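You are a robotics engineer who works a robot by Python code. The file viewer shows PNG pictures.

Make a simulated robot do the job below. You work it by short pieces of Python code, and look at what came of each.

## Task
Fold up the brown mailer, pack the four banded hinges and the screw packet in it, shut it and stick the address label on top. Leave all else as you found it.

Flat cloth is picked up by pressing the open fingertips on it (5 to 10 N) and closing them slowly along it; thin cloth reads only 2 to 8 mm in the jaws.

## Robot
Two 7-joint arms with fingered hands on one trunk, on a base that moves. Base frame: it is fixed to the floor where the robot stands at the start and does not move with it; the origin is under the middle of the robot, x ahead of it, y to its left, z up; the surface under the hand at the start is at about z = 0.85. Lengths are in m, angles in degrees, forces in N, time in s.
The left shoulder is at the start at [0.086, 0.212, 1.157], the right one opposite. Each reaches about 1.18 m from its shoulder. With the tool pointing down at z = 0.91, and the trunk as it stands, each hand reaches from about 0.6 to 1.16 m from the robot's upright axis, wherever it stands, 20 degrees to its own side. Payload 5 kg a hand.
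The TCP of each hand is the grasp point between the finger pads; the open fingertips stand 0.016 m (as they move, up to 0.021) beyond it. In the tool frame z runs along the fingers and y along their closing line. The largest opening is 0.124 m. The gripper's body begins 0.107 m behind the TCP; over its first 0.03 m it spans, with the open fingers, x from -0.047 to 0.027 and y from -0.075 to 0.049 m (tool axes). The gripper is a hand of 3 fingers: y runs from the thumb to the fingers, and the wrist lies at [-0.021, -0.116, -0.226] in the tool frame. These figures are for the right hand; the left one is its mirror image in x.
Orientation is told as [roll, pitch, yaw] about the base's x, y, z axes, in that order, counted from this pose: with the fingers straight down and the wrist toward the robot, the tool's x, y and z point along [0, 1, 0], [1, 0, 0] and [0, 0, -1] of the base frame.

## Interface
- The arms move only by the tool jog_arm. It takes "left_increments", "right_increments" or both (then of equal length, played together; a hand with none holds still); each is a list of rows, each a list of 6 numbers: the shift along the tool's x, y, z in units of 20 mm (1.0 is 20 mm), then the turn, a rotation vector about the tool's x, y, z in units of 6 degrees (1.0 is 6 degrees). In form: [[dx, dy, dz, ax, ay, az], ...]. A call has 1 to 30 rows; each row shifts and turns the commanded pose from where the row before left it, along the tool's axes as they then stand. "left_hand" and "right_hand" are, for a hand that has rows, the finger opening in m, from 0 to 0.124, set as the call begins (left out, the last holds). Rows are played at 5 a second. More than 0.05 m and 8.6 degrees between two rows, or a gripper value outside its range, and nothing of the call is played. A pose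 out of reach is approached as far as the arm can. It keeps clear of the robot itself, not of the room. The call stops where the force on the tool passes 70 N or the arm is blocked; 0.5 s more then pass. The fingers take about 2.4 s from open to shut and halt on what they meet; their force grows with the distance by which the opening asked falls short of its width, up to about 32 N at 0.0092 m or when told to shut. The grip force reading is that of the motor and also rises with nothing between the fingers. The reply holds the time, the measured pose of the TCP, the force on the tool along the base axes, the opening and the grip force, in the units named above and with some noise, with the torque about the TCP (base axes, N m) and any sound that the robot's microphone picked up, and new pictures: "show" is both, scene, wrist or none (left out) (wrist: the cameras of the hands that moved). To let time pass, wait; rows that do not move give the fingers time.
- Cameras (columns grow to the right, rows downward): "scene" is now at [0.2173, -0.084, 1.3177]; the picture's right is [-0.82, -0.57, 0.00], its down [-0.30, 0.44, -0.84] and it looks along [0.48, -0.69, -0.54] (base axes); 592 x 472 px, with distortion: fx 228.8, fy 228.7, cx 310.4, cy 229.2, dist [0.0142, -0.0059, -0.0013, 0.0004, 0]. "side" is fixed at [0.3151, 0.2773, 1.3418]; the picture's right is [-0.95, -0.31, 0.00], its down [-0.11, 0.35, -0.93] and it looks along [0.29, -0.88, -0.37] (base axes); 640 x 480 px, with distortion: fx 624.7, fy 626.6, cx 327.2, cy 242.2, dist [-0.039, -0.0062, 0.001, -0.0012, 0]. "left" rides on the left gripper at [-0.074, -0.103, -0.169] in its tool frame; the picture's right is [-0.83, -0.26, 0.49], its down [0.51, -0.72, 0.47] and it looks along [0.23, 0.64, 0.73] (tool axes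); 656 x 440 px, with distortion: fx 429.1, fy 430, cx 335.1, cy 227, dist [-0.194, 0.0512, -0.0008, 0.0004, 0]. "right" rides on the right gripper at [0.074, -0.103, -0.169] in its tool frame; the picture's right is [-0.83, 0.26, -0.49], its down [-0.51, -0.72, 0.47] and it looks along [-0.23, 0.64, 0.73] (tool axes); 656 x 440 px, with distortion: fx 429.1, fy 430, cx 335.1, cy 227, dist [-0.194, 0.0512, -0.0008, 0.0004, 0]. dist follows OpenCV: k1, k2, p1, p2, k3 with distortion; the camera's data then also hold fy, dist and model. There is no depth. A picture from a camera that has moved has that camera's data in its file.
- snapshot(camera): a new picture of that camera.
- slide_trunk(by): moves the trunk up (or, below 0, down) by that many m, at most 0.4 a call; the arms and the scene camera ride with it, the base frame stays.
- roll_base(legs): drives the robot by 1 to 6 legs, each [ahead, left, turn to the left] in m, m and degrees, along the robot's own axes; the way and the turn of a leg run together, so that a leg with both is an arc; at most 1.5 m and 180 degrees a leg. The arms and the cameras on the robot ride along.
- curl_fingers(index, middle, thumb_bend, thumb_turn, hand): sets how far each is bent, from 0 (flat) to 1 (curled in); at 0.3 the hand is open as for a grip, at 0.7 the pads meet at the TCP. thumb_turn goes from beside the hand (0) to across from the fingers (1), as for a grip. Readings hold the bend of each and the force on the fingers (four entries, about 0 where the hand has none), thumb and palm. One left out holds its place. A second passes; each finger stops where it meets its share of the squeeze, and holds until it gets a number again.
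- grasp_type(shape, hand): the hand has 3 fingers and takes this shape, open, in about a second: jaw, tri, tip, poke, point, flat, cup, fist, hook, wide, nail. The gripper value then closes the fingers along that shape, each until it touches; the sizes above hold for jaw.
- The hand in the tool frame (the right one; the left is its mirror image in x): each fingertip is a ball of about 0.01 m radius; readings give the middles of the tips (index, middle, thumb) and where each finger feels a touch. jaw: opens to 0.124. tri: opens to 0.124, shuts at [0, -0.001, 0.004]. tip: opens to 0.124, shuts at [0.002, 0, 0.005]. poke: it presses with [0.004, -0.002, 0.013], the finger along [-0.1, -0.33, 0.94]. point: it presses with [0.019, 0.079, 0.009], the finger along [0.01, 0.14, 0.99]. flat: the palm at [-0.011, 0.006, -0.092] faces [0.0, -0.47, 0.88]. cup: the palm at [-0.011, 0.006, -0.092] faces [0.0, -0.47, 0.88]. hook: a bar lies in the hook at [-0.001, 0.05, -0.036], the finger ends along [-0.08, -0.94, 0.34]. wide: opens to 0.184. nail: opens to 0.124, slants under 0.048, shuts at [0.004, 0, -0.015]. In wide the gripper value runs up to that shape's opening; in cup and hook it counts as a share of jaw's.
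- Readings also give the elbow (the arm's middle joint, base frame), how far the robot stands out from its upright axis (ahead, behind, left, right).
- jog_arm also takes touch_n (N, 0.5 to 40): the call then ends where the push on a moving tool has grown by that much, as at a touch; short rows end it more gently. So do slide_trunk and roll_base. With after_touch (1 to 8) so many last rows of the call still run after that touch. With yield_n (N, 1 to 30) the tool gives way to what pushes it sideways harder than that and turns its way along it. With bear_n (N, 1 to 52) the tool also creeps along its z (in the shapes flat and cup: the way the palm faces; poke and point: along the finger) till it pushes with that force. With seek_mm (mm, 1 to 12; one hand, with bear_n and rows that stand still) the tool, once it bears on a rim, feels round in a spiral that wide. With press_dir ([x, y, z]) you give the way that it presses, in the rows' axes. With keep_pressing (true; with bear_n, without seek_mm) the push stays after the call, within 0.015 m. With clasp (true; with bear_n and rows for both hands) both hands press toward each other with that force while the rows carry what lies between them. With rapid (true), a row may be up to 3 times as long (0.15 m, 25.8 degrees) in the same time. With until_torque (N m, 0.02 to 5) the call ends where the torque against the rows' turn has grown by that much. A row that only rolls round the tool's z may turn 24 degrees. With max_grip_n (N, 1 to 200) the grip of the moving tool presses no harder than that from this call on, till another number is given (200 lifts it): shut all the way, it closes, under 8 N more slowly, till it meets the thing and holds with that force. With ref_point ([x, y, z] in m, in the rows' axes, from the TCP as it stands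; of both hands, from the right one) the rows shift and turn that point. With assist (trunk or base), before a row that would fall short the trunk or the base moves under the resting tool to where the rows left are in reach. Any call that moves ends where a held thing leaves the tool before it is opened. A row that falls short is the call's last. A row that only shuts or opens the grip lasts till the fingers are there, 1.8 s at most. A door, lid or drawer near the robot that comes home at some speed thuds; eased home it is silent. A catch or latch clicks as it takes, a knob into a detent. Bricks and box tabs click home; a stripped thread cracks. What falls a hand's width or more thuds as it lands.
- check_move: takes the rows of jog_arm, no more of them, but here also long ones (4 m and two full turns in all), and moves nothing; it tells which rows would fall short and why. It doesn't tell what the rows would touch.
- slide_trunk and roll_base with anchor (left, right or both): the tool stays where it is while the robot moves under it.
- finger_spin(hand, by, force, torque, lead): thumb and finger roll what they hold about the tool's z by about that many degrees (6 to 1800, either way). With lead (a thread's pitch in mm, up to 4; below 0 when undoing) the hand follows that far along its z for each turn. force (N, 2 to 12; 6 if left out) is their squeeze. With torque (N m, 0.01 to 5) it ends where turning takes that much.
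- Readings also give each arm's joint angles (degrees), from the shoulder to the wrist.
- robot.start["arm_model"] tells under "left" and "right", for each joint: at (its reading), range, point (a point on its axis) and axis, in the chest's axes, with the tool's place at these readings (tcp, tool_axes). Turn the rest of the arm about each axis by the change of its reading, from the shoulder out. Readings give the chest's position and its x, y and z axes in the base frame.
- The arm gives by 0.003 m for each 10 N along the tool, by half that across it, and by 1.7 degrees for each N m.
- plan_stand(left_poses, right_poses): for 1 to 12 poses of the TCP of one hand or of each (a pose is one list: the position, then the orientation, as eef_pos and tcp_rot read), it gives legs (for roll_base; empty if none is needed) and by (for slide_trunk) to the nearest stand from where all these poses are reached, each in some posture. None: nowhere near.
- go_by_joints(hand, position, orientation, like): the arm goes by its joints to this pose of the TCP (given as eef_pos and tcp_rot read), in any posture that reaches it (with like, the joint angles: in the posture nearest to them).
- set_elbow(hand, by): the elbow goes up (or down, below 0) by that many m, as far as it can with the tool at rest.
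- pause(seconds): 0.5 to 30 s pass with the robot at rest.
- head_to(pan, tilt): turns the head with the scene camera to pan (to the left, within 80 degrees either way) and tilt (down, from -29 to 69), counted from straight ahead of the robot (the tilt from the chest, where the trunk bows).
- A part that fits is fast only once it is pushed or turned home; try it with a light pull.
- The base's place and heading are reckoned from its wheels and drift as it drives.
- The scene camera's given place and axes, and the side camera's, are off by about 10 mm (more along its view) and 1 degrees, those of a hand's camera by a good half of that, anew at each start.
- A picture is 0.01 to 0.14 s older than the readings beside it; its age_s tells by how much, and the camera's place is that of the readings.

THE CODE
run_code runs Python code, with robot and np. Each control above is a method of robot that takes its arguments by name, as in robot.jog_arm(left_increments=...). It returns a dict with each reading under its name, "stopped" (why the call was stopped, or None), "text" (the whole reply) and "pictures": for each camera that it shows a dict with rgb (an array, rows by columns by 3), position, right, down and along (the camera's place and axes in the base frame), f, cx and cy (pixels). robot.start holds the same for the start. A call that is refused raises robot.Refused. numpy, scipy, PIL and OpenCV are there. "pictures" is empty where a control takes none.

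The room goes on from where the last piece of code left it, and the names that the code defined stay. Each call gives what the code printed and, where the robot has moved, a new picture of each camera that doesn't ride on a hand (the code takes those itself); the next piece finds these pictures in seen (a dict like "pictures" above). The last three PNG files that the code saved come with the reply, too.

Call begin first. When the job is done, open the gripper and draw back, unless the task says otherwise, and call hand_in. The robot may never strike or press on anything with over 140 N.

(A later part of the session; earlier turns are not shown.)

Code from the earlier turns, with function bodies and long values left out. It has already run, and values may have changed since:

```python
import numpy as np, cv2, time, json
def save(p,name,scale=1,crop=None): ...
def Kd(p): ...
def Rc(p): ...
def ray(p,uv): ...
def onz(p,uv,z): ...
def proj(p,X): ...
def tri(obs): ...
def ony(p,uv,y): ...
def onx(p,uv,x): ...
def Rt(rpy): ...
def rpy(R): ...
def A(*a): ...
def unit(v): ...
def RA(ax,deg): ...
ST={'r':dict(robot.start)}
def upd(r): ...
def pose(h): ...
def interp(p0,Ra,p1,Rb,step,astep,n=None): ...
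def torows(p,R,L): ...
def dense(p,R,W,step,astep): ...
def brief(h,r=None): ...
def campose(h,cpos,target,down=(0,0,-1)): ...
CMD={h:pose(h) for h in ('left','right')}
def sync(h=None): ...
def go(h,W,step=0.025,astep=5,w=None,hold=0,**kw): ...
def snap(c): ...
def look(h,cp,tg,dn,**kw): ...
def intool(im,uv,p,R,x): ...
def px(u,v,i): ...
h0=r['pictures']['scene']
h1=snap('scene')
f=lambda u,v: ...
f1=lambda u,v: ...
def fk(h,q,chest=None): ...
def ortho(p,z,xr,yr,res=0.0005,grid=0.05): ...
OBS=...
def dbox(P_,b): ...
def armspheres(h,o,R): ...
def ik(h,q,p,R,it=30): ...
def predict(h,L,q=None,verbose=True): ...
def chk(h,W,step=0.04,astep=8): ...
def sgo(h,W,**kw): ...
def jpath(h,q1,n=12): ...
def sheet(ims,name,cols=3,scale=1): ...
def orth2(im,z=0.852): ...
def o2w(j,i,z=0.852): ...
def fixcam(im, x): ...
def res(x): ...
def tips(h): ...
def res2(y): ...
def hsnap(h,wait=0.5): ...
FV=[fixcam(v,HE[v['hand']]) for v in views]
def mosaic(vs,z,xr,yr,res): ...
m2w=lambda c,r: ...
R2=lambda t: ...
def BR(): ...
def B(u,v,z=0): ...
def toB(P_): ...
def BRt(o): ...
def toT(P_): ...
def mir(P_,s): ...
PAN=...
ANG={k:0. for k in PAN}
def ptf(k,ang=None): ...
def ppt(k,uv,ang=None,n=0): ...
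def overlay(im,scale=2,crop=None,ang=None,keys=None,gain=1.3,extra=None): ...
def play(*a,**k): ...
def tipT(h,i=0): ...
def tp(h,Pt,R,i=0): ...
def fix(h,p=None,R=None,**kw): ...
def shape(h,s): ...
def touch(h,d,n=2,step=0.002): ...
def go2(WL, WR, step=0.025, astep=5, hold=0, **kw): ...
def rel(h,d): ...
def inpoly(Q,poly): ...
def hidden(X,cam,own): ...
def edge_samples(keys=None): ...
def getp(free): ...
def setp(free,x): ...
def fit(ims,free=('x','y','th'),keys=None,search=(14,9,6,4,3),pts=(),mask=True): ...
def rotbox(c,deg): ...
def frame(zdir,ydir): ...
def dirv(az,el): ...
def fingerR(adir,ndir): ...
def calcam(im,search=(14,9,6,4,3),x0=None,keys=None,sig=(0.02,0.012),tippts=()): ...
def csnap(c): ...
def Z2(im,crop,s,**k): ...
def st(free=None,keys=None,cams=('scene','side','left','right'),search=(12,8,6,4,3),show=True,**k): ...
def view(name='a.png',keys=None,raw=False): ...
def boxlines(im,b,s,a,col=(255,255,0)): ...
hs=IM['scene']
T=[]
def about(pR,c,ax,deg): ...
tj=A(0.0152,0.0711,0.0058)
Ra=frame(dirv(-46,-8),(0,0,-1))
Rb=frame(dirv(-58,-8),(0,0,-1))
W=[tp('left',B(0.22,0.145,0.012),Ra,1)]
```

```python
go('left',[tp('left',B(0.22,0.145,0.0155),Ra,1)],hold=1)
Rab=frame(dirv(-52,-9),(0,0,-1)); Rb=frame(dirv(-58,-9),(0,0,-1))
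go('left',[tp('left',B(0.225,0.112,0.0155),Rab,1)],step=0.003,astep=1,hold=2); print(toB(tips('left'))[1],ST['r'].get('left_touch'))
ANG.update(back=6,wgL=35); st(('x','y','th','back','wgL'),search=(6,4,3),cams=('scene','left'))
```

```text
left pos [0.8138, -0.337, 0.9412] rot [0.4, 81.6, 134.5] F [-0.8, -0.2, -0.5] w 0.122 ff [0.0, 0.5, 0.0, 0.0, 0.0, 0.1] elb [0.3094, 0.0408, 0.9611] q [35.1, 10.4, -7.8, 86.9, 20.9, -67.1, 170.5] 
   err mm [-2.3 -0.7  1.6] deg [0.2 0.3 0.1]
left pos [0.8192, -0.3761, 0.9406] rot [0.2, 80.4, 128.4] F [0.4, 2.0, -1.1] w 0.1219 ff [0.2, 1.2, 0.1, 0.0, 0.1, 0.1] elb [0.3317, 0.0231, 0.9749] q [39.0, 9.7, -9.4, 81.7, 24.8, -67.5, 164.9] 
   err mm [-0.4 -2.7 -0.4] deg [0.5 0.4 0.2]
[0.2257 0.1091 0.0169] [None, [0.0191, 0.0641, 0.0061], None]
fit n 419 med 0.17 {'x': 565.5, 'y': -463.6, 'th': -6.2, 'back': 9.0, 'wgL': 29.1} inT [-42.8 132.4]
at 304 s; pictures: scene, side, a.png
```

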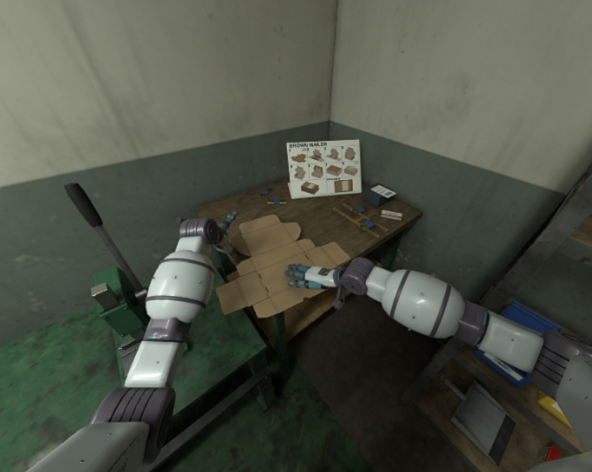

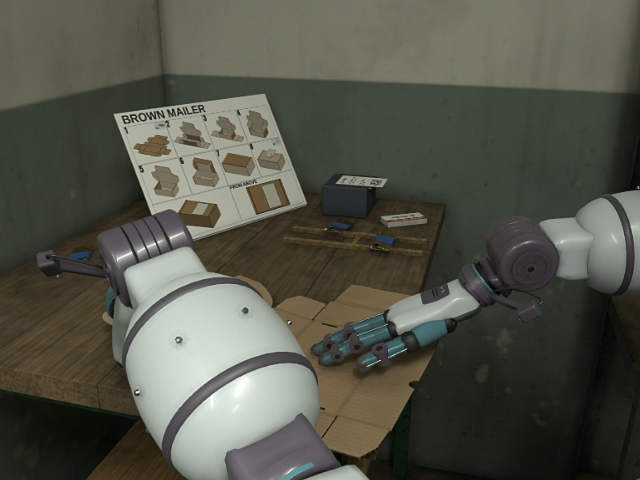

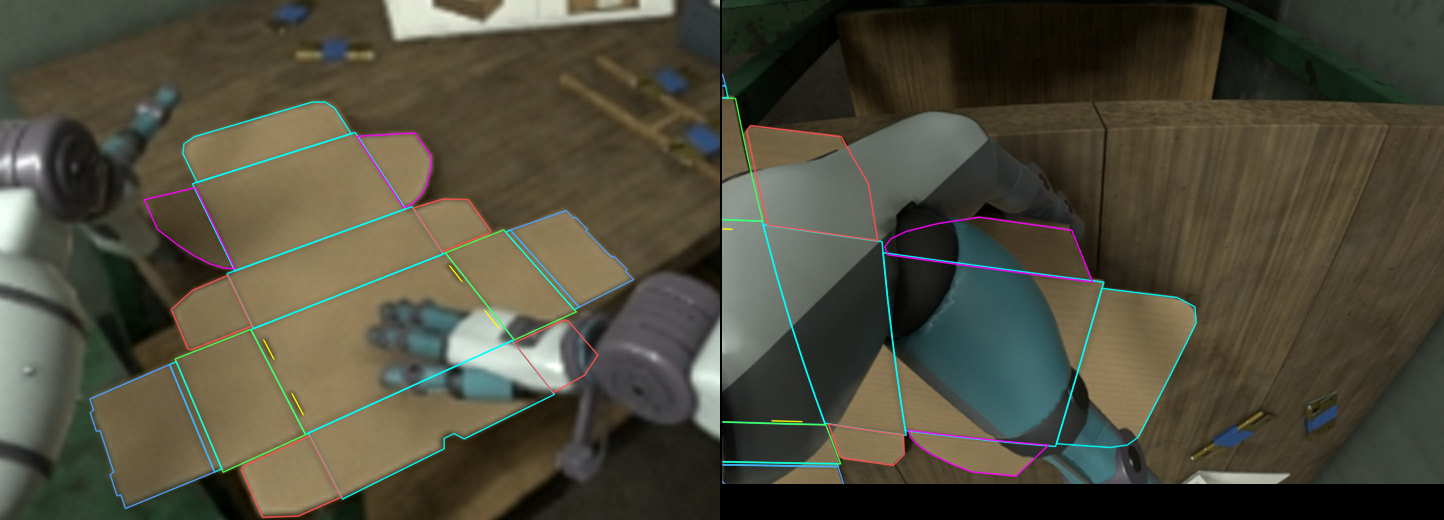

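```python
def backpose(phi,r,azr,elr,lag,v=0.072):
    Q=BR()@RA((0,-1,0),phi)
    Pt=B(0.0673,v,0)+Q@A(r,0,-0.0118)
    z=Q@dirv(-90+azr,elr); y=BR()@RA((0,-1,0),phi-lag)@A(0,0,-1)
    return tp('left',Pt,frame(z,y),1)
sched=lambda phi:backpose(phi,np.interp(phi,[10,50,120],[0.158,0.135,0.125]),np.interp(phi,[10,30,50,80,120],[38,24,14,8,5]),np.interp(phi,[10,50,120],[-16,-10,-8]),np.interp(phi,[10,60,120],[10,20,55]))
W=[sched(10.5)]+[sched(a) for a in range(15,51,5)]
predict('left',[sched(a) for a in range(10,121,5)])
sgo('left',W[:1],step=0.003,astep=1,hold=1)
for w in (W[1:3],W[3:5],W[5:]):
    sgo('left',w,step=0.006,astep=2.5,hold=3,quiet=True); print(ST['r']['left_mean force'],ST['r']['left_finger forces'],ST['r'].get('left_touch'),ST['r']['right_finger forces'])
ANG.update(back=46,lid=5,wgL=30); st(('x','y','th','back','lid','wgL'),cams=('scene','side','left','right'))
```

```text
pred left clear (0.085, 'fore', 'press') ikerr 0.0000 q [ 11.  23. -23. 114.  21. -23. 117.] elb [0.19 0.22 0.93]
  pred left clear (0.086, 'fore', 'lever') ikerr 0.0000 q [ 41.   9. -11.  78.  27. -67. 161.] elb [0.34 0.01 0.99]
left pos [0.8129, -0.4148, 0.9405] rot [-4.2, 80.2, 119.0] F [2.5, 3.2, -1.1] w 0.122 ff [0.0, 3.6, 0.0, 0.0, 0.0, 0.0] elb [0.3457, 0.0039, 0.9875] q [41.5, 8.9, -11.9, 77.9, 27.3, -66.7, 161.1] 
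   err mm [ 0.2 -1.1 -0.5] deg [ 0.6 -0.1 -0.1]
  pred left clear (0.089, 'fore', 'lever') ikerr 0.0000 q [ 38.  11. -13.  84.  31. -62. 154.] elb [0.33 0.03 0.98]
[1.32, 1.69, -1.87] [0.7, 2.4, 0.0, 0.1, 0.0, 0.0] [[-0.0044, 0.0591, -0.0112], [0.0197, 0.0695, -0.0234], None] [0.0, 15.6, 0.0, 0.1, 0.0, 0.0]
  pred left clear (0.087, 'fore', 'press') ikerr 0.0000 q [ 35.  14. -14.  89.  35. -58. 145.] elb [0.32 0.06 0.97]
[1.47, 2.21, -1.51] [2.7, 0.4, 0.0, 0.0, 0.0, 0.0] [[-0.005, 0.0545, -0.0113], [0.0194, 0.0452, -0.0744], None] [0.0, 15.8, 0.0, 0.1, 0.0, 0.0]
  pred left clear (0.084, 'fore', 'press') ikerr 0.0000 q [ 30.  19. -18.  98.  37. -50. 133.] elb [0.31 0.12 0.96]
[2.42, 2.24, -0.55] [2.4, 0.2, 0.1, 0.1, 0.1, 0.0] [[-0.0054, 0.0507, -0.0137], None, None] [0.0, 16.0, 0.0, 0.0, 0.0, 0.1]
fit n 771 med 0.50 {'x': 567.5, 'y': -464.3, 'th': -8.8, 'back': 51.0, 'lid': 6.6, 'wgL': 9.4} inT [-40.9 131.6]
at 315 s; pictures: scene, side, a.png
```

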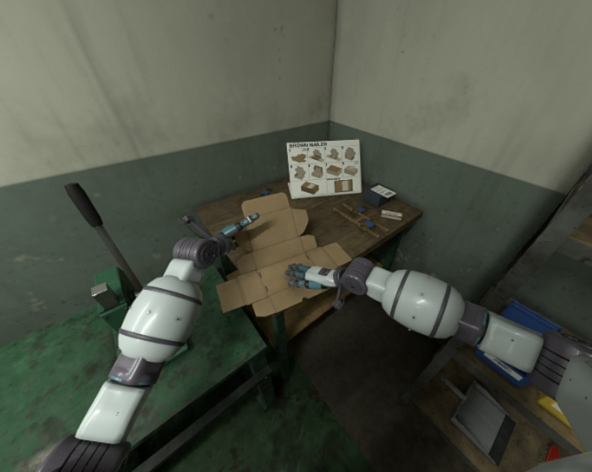

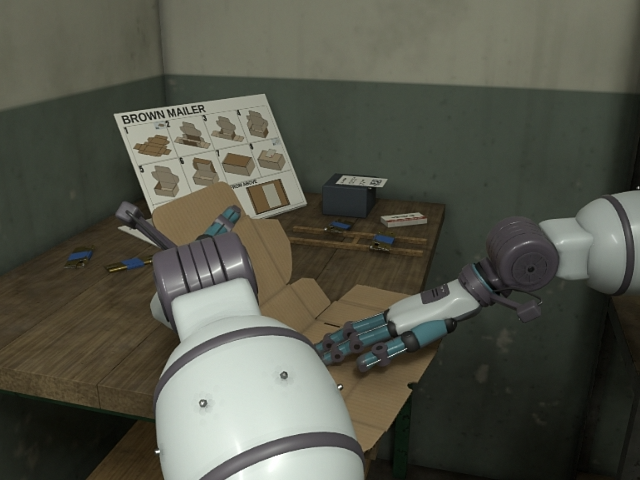

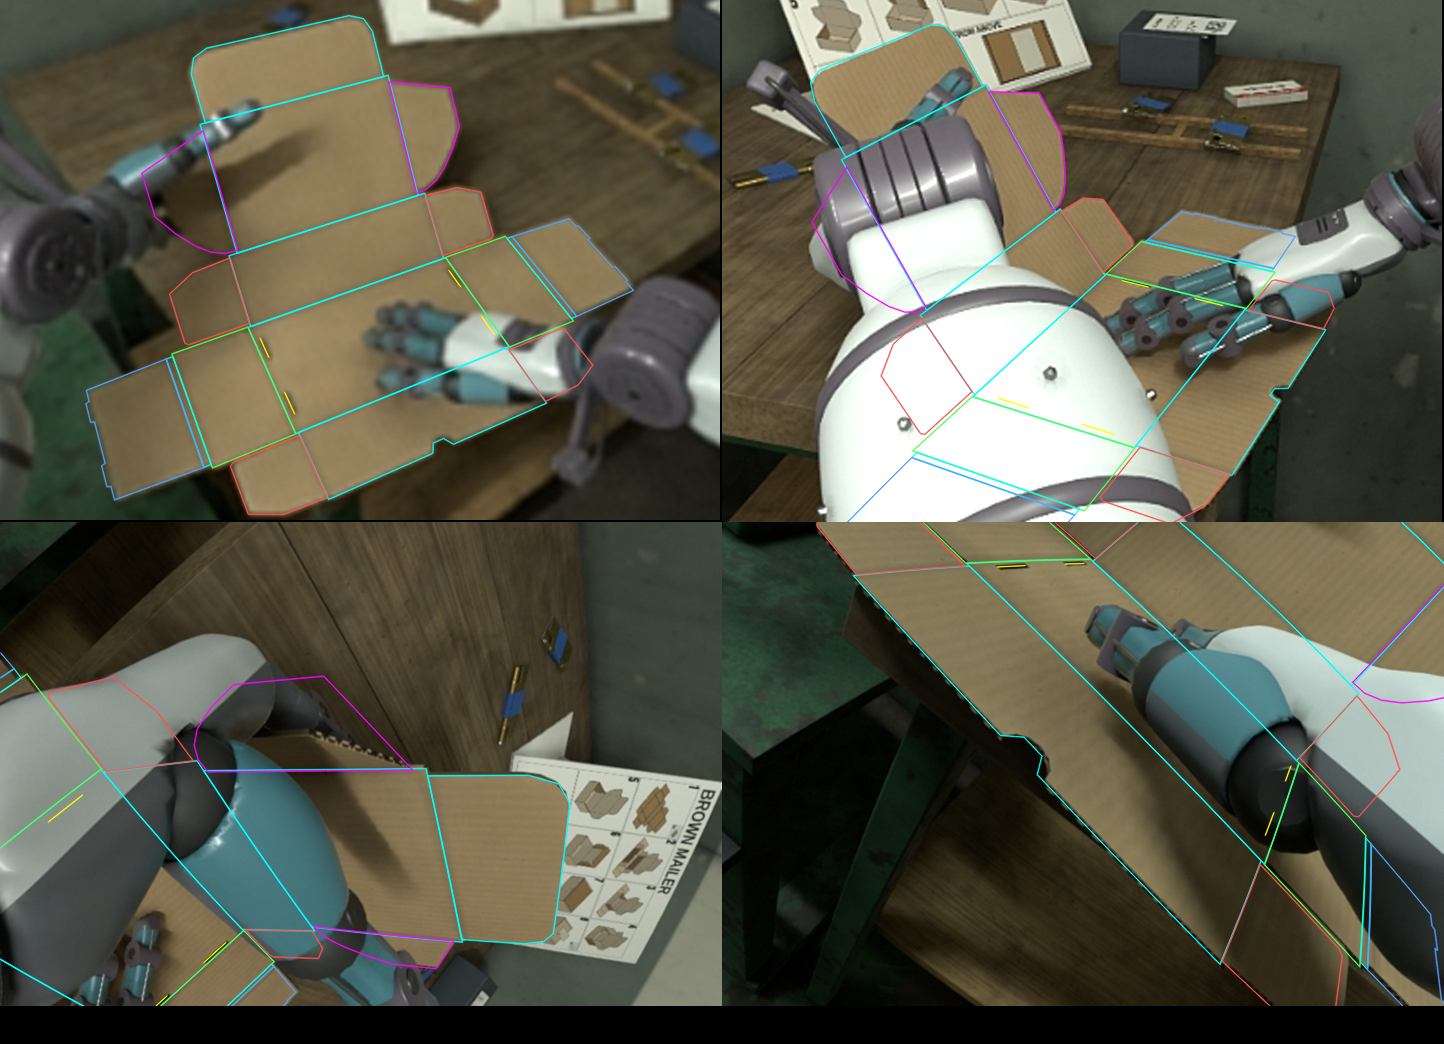

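```python
ANG['wgL']=45
for w in (range(55,71,5),range(75,91,5),range(95,111,5)):
    sgo('left',[sched(a) for a in w],step=0.006,astep=2.5,hold=3,quiet=True); print(ST['r']['left_mean force'],ST['r']['left_finger forces'],ST['r'].get('left_touch'),ST['r']['right_finger forces'])
ANG.update(back=106,lid=8,wgL=45); st(('x','y','th','back','lid'),keys=[k for k in PAN if k!='wgL'],cams=('scene','side','left','right'))
```

```text
pred left clear (0.083, 'fore', 'press') ikerr 0.0000 q [ 26.  22. -20. 103.  38. -42. 124.] elb [0.29 0.15 0.95]
[2.0, 0.46, 0.1] [1.7, 0.3, 0.0, 0.0, 0.0, 0.0] [[-0.0043, 0.0484, -0.0221], None, None] [0.0, 15.8, 0.0, 0.1, 0.1, 0.0]
  pred left clear (0.107, 'fore', 'press') ikerr 0.0000 q [ 21.  24. -21. 109.  34. -36. 120.] elb [0.26 0.18 0.94]
[1.58, 0.5, 0.72] [0.0, 1.7, 0.1, 0.0, 0.1, 0.0] [None, [0.0218, 0.0717, -0.025], None] [0.0, 15.7, 0.1, 0.1, 0.1, 0.0]
  pred left clear (0.14, 'fore', 'press') ikerr 0.0000 q [ 15.  25. -23. 112.  30. -26. 116.] elb [0.22 0.22 0.94]
[1.08, -0.1, 1.03] [0.1, 1.5, 0.1, 0.0, 0.1, 0.1] [None, [0.0238, 0.073, -0.0239], None] [0.1, 15.4, 0.1, 0.1, 0.0, 0.1]
fit n 813 med 0.51 {'x': 565.8, 'y': -467.0, 'th': -8.5, 'back': 105.1, 'lid': 7.9} inT [-42.7 129. ]
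at 325 s; pictures: scene, side, a.png
```

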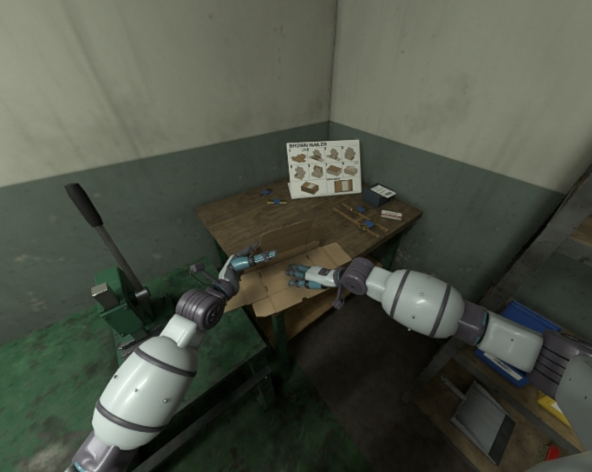

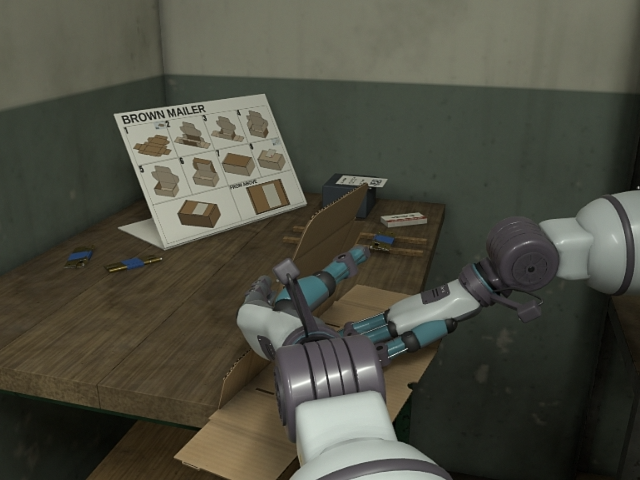

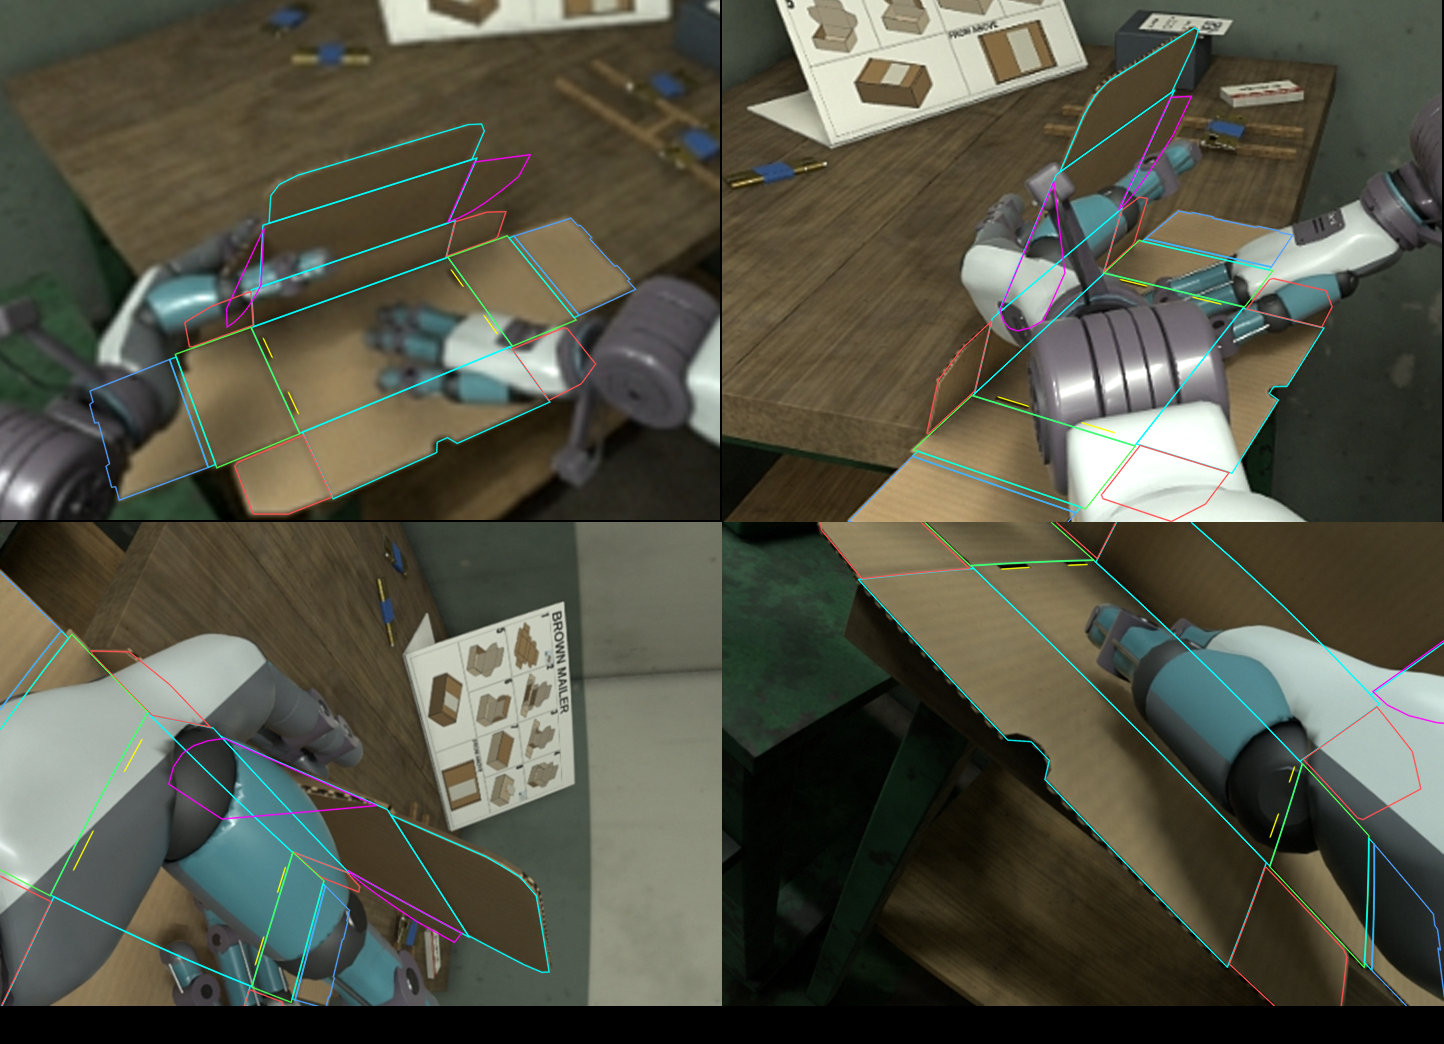

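```python
go('left',[sched(a) for a in range(105,54,-10)],step=0.01,astep=4,hold=3,quiet=True); print(ST['r']['left_finger forces'])
ANG.update(back=80,lid=0,wgL=25); st(('back','lid','tuck'),keys=[k for k in PAN if k!='wgL'],cams=('scene','side','left','right'),search=(20,12,8,6,4,3))
```

```text
[0.0, 0.1, 0.0, 0.1, 0.0, 0.6]
fit n 648 med 0.50 {'back': 57.8, 'lid': 23.1, 'tuck': 20.3} inT [-42.7 129. ]
at 329 s; pictures: scene, side, a.png
```

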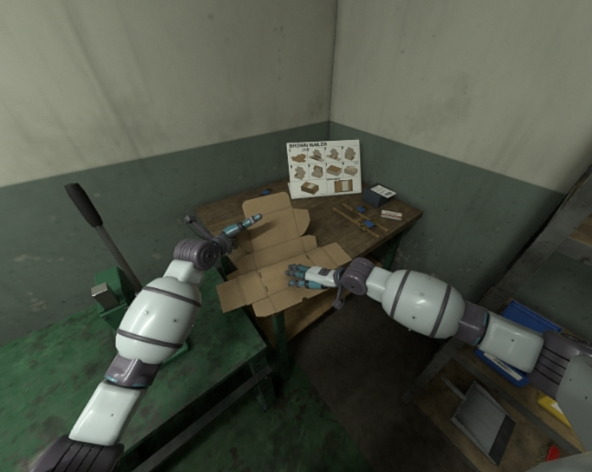

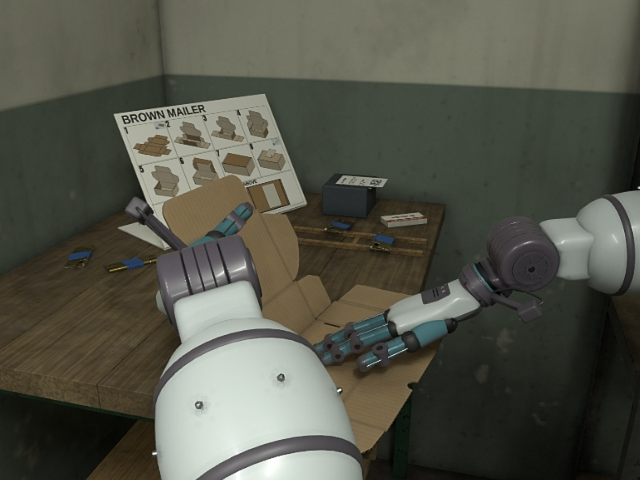

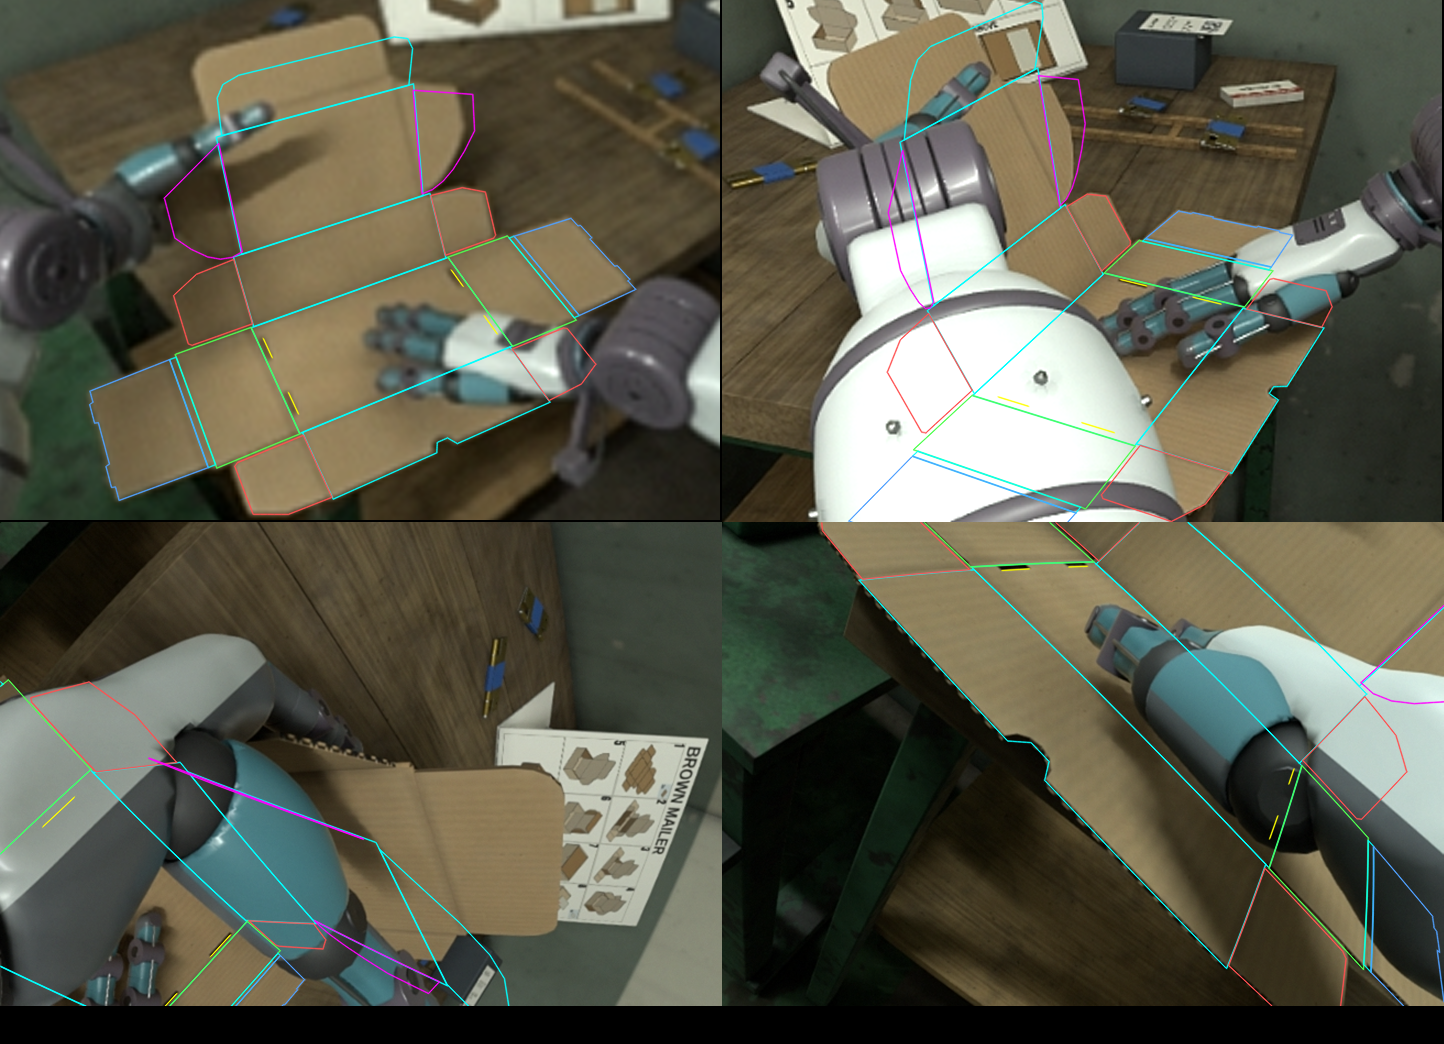

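```python
go('left',[sched(a) for a in (45,35)],step=0.01,astep=4,hold=3,quiet=True); print(ST['r']['left_finger forces'])
ANG.update(back=52,lid=0,tuck=0,wgL=55); st(('back','lid'),keys=[k for k in PAN if k!='wgL'],cams=('scene','side','left'),search=(20,12,8,6,4,3),show=False)
upd(robot.pause(seconds=8)); st(('back','lid'),keys=[k for k in PAN if k!='wgL'],cams=('scene','side','left'),search=(6,4,3))
```

```text
[0.1, 0.0, 0.1, 0.0, 0.0, 1.6]
fit n 671 med 0.50 {'back': 44.9, 'lid': -2.8} inT [-42.7 129. ]
fit n 668 med 0.50 {'back': 44.9, 'lid': -2.8} inT [-42.7 129. ]
at 339 s; pictures: scene, side, a.png
```

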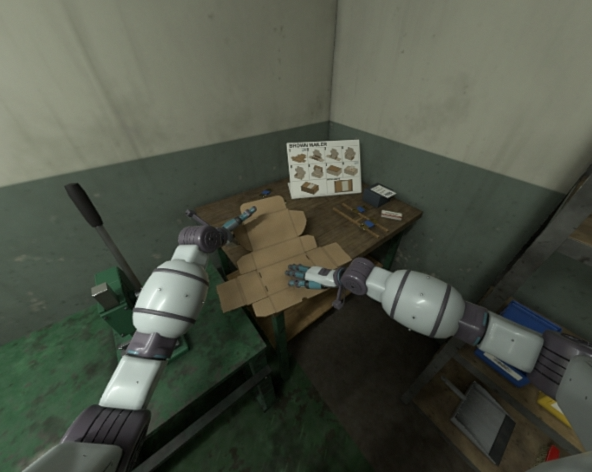

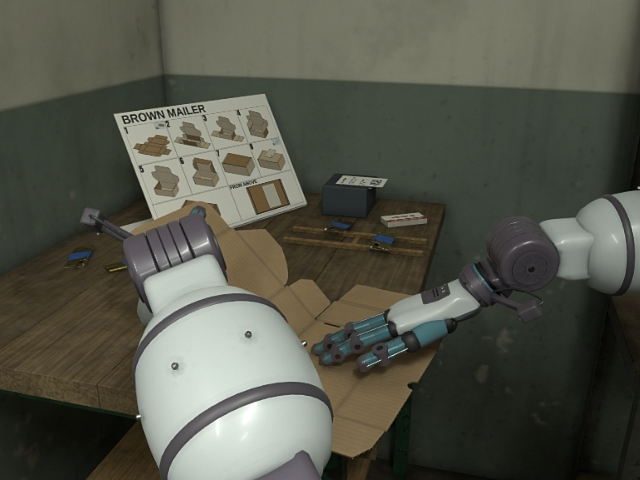

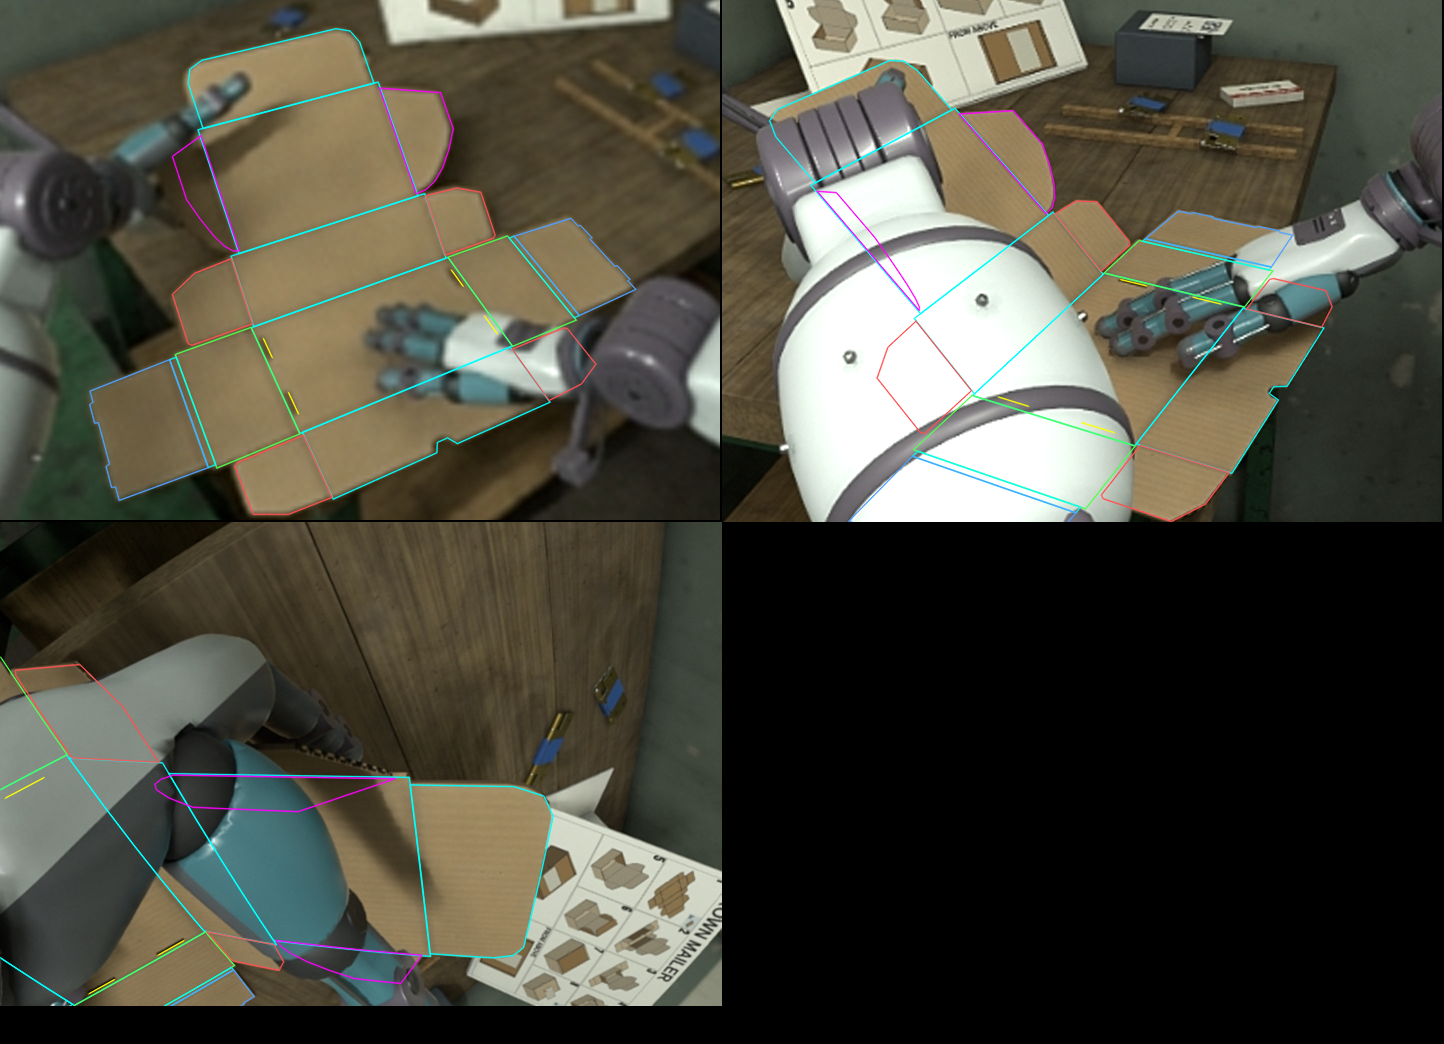

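```python
def shiftB(pR,d): return (pR[0]+BR()@A(d),pR[1])
sgo('left',[sched(50),shiftB(sched(60),(0,0.03,0)),shiftB(sched(60),(0.0,0.06,0))],step=0.01,astep=4,hold=3,quiet=True); print(ST['r']['left_finger forces'])
ANG.update(back=72,lid=0,tuck=0,wgL=30); st(('back','lid'),keys=[k for k in PAN if k!='wgL'],cams=('scene','side','left'),search=(25,20,12,8,6,4,3))
```

```text
pred left clear (0.07, 'fore', 'press') ikerr 0.0000 q [ 25.  26. -16. 103.  44. -44. 124.] elb [0.29 0.19 0.96]
[0.0, 0.1, 0.1, 0.1, 0.1, 0.0]
fit n 689 med 0.50 {'back': 56.7, 'lid': -1.1} inT [-42.7 129. ]
at 342 s; pictures: scene, side, a.png
```

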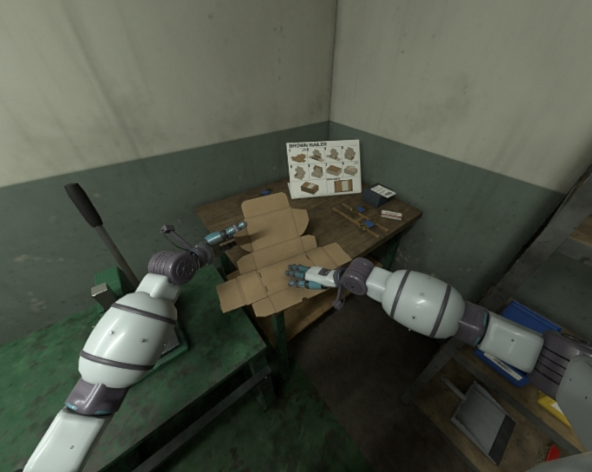

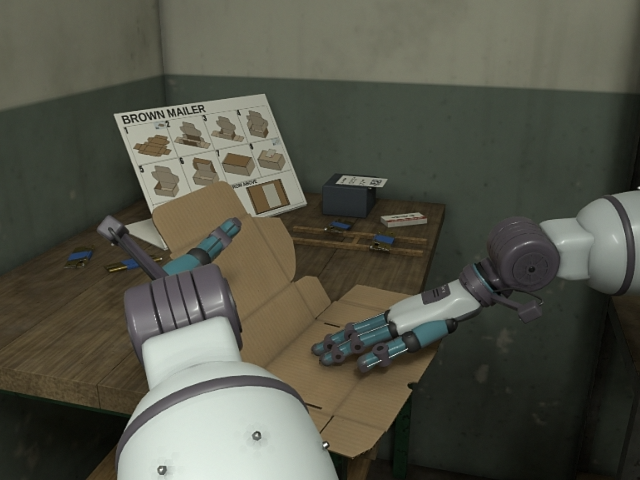

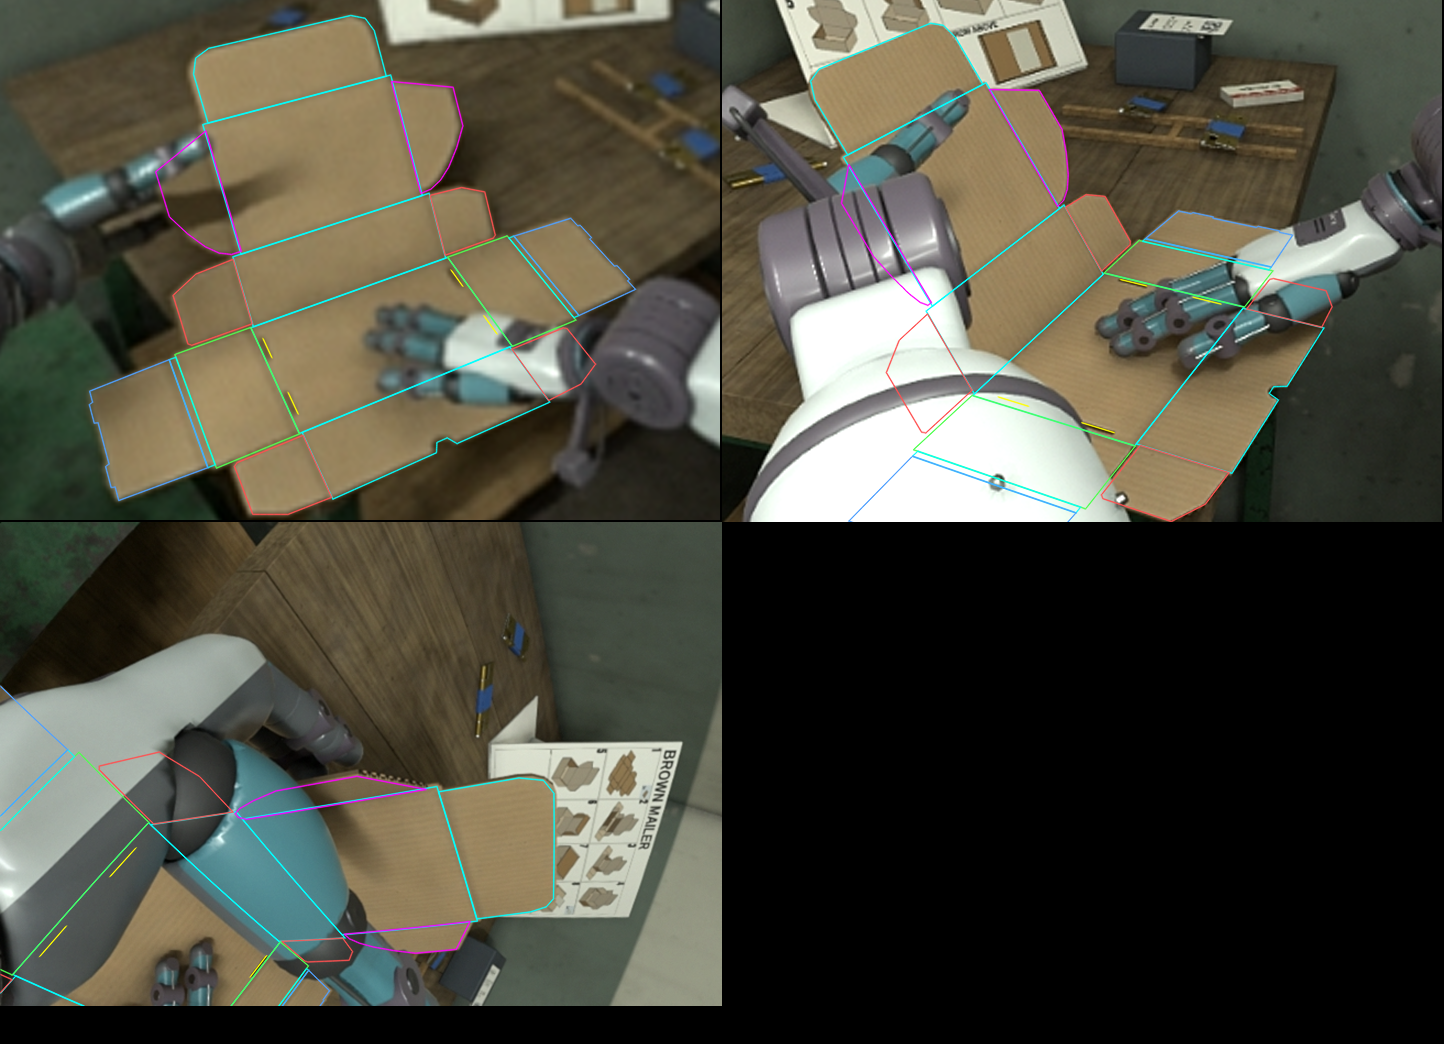

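```python
sync('right'); go('right',[rel('right',(0,0,0.02))],step=0.006,quiet=True)
RH=fingerR(dirv(5,-22),(0,0,-1))
sgo('right',[tp('right',B(-0.034,-0.005,0.025),RH,1)],hold=1,quiet=True); fix('right'); touch('right',(0,0,-0.03))
go('right',[rel('right',(0,0,-0.013))],step=0.003,hold=3); print(toB(tips('right')))
def sched2(phi,v=0.08):
    r=np.interp(phi,[50,120,150],[0.13,0.118,0.11]); Q=BR()@RA((0,-1,0),phi); Pt=B(0.0673,v,0)+Q@A(r,0,-0.0118)
    z=Q@dirv(-90+np.interp(phi,[50,80,120],[14,8,5]),np.interp(phi,[50,120,150],[-10,-10,-16]))
    y=BR()@RA((0,-1,0),np.interp(phi,[50,100,120,150],[32,55,50,35]))@A(0,0,-1)
    return tp('left',Pt,frame(z,y),1)
st(('x','y','th'),cams=('scene','right'),search=(6,4,3),show=False)
sgo('left',[shiftB(sched2(52),(0,0.05,0)),sched2(52)],step=0.01,quiet=True)
for w in (range(55,101,5),range(105,126,5),range(130,146,5)):
    sgo('left',[sched2(a) for a in w],step=0.008,astep=3,hold=3,quiet=True); print(ST['r']['left_mean force'],ST['r']['left_finger forces'],ST['r']['right_finger forces'])
ANG.update(back=140,lid=8); st(('x','y','th','back','lid'),keys=[k for k in PAN if k!='wgL'])
```

```text
pred right clear (0.122, 'upper', 'shelf') ikerr 0.0002 q [ 29.  46. -50. 113.  23. -40.  27.] elb [-0.17 -0.64  1.05]
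right pos [0.4156, -0.4625, 0.8013] rot [-0.3, -16.2, 5.2] F [-0.1, 0.6, 0.9] w 0.119 ff [0.1, 1.2, 0.1, 0.0, 0.1, 0.1] elb [-0.1748, -0.6316, 1.0368] q [27.7, 44.8, -50.3, 110.6, 20.7, -36.6, 26.7] STOP stopped in row 15 (right hand): the force on the tool changed by as much as was asked
   err mm [ 0.5 -0.1  4.1] deg [-0.2 -0.5  0.1]
right pos [0.4163, -0.4622, 0.7939] rot [-0.3, -18.0, 5.3] F [-0.2, 0.2, 11.5] w 0.0 ff [2.8, 8.6, 0.0, 0.0, 0.0, 0.0] elb [-0.1806, -0.6267, 1.0333] q [26.5, 44.4, -49.8, 109.4, 19.4, -33.6, 26.8] 
   err mm [0.7 0.3 5.6] deg [ 0.2 -1.8  0.1]
[[-0.0507  0.0228  0.0086]
 [-0.0295 -0.0035  0.0075]
 [-0.1144  0.0437  0.0185]]
fit n 500 med 0.48 {'x': 554.8, 'y': -461.7, 'th': -9.4} inT [-53.4 134.8]
  pred left clear (0.057, 'fore', 'press') ikerr 0.0000 q [ 30.  21. -19.  98.  42. -49. 129.] elb [0.31 0.14 0.96]
  pred left clear (0.083, 'fore', 'press') ikerr 0.0002 q [ 16.  24. -20. 112.  33. -33. 118.] elb [0.23 0.2  0.94]
[1.04, -0.59, 0.28] [0.1, 1.2, 0.0, 0.0, 0.0, 0.0] [2.3, 10.6, 0.0, 0.0, 0.0, 0.0]
  pred left clear (0.161, 'fore', 'press') ikerr 0.0001 q [ 13.  27. -22. 115.  40. -32. 120.] elb [0.22 0.24 0.94]
[1.83, -0.1, 2.85] [0.0, 4.1, 0.0, 0.0, 0.8, 0.0] [0.5, 11.3, 0.0, 0.1, 0.0, 0.0]
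  pred left clear (0.158, 'wrist', 'press') ikerr 0.0000 q [ 13.  32. -25. 113.  54. -26. 119.] elb [0.23 0.27 0.96]
[5.38, 0.38, 6.85] [0.1, 8.6, 0.0, 0.0, 0.0, 0.1] [0.3, 11.9, 0.0, 0.0, 0.0, 0.1]
fit n 718 med 0.56 {'x': 551.9, 'y': -461.0, 'th': -9.0, 'back': 140.2, 'lid': 16.9} inT [-56.3 135.6]
at 363 s; pictures: scene, side, a.png
```

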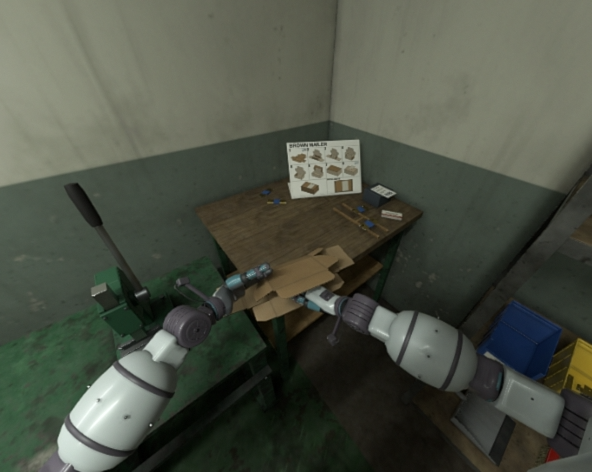

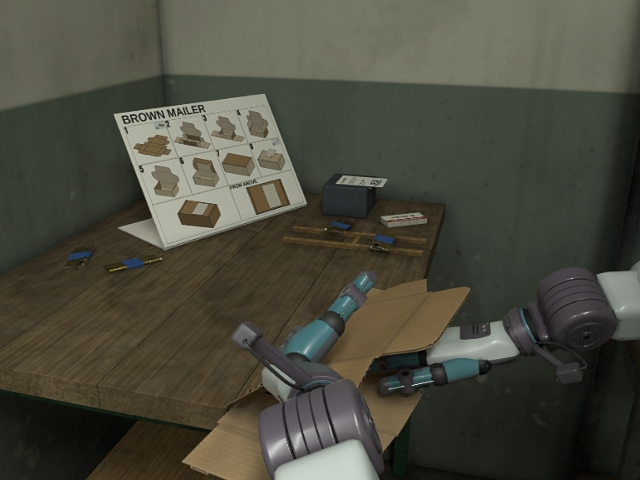

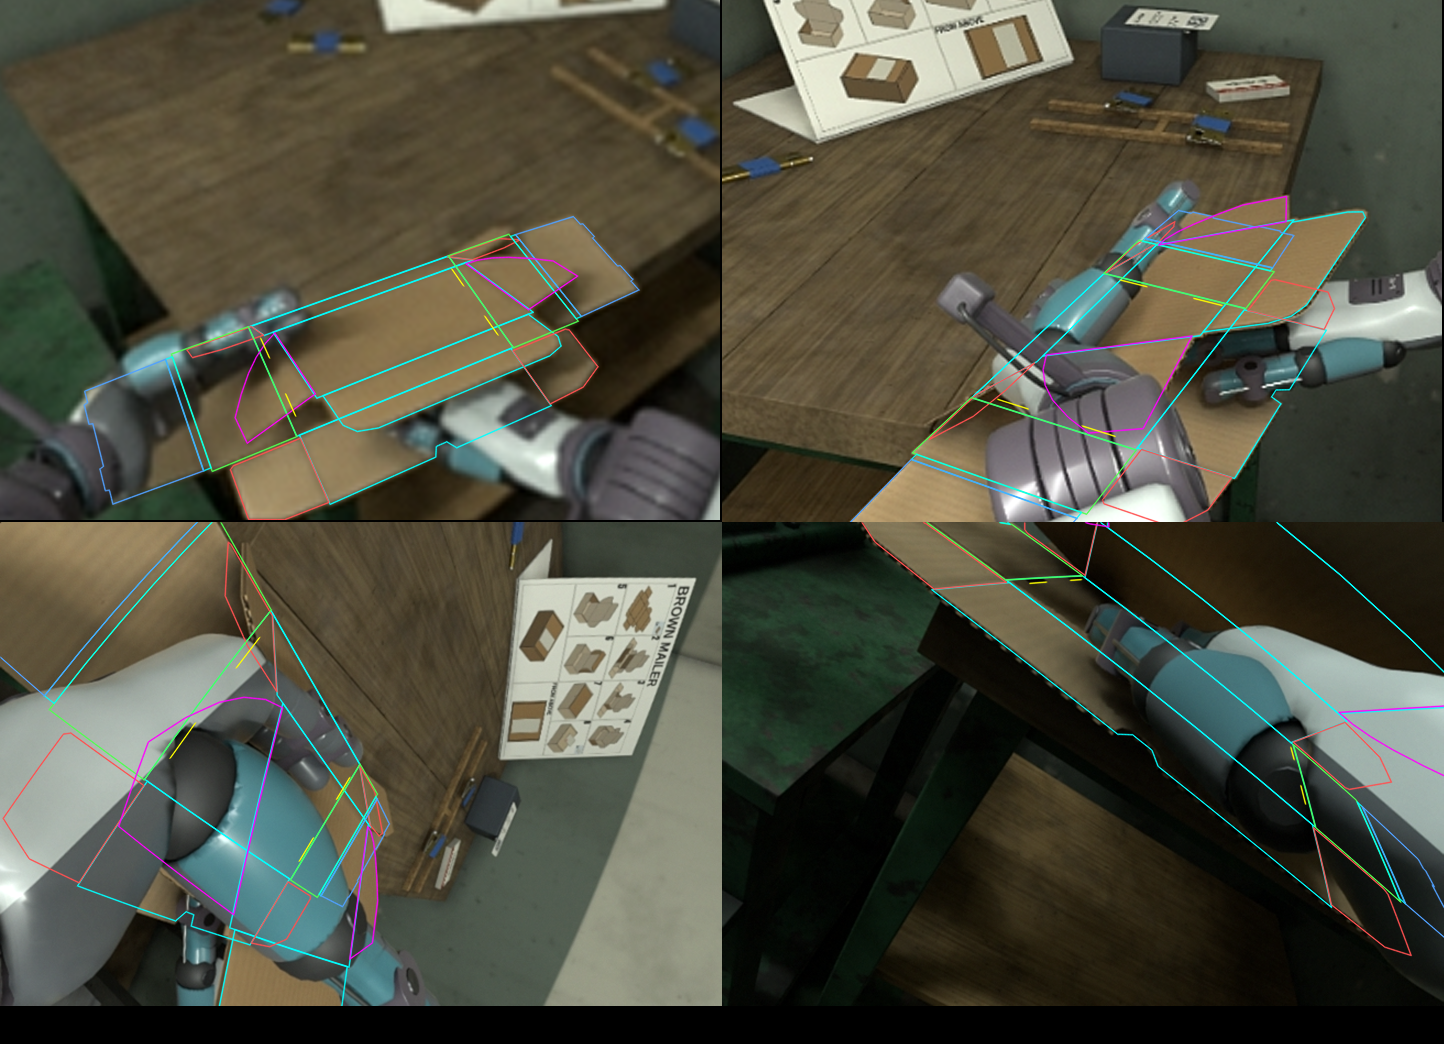

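```python
W=[sched2(a) for a in (135,125,115)]+[shiftB(sched2(a),(0,d,0)) for a,d in ((105,0.005),(90,0.015),(75,0.03),(65,0.06))]
sgo('left',W,step=0.01,astep=4,hold=3,quiet=True); print(ST['r']['left_finger forces'])
ANG.update(back=80,lid=4); st(('x','y','th','back','lid'),keys=[k for k in PAN if k!='wgL'],search=(25,20,12,8,6,4,3))
```

```text
pred left clear (0.078, 'fore', 'ram') ikerr 0.0000 q [ 23.  29. -17. 106.  46. -43. 126.] elb [0.29 0.22 0.97]
[0.1, 0.0, 0.0, 0.0, 0.1, 0.1]
fit n 781 med 0.51 {'x': 551.5, 'y': -461.1, 'th': -9.1, 'back': 102.4, 'lid': -30.2} inT [-56.7 135.6]
at 369 s; pictures: scene, side, a.png
```

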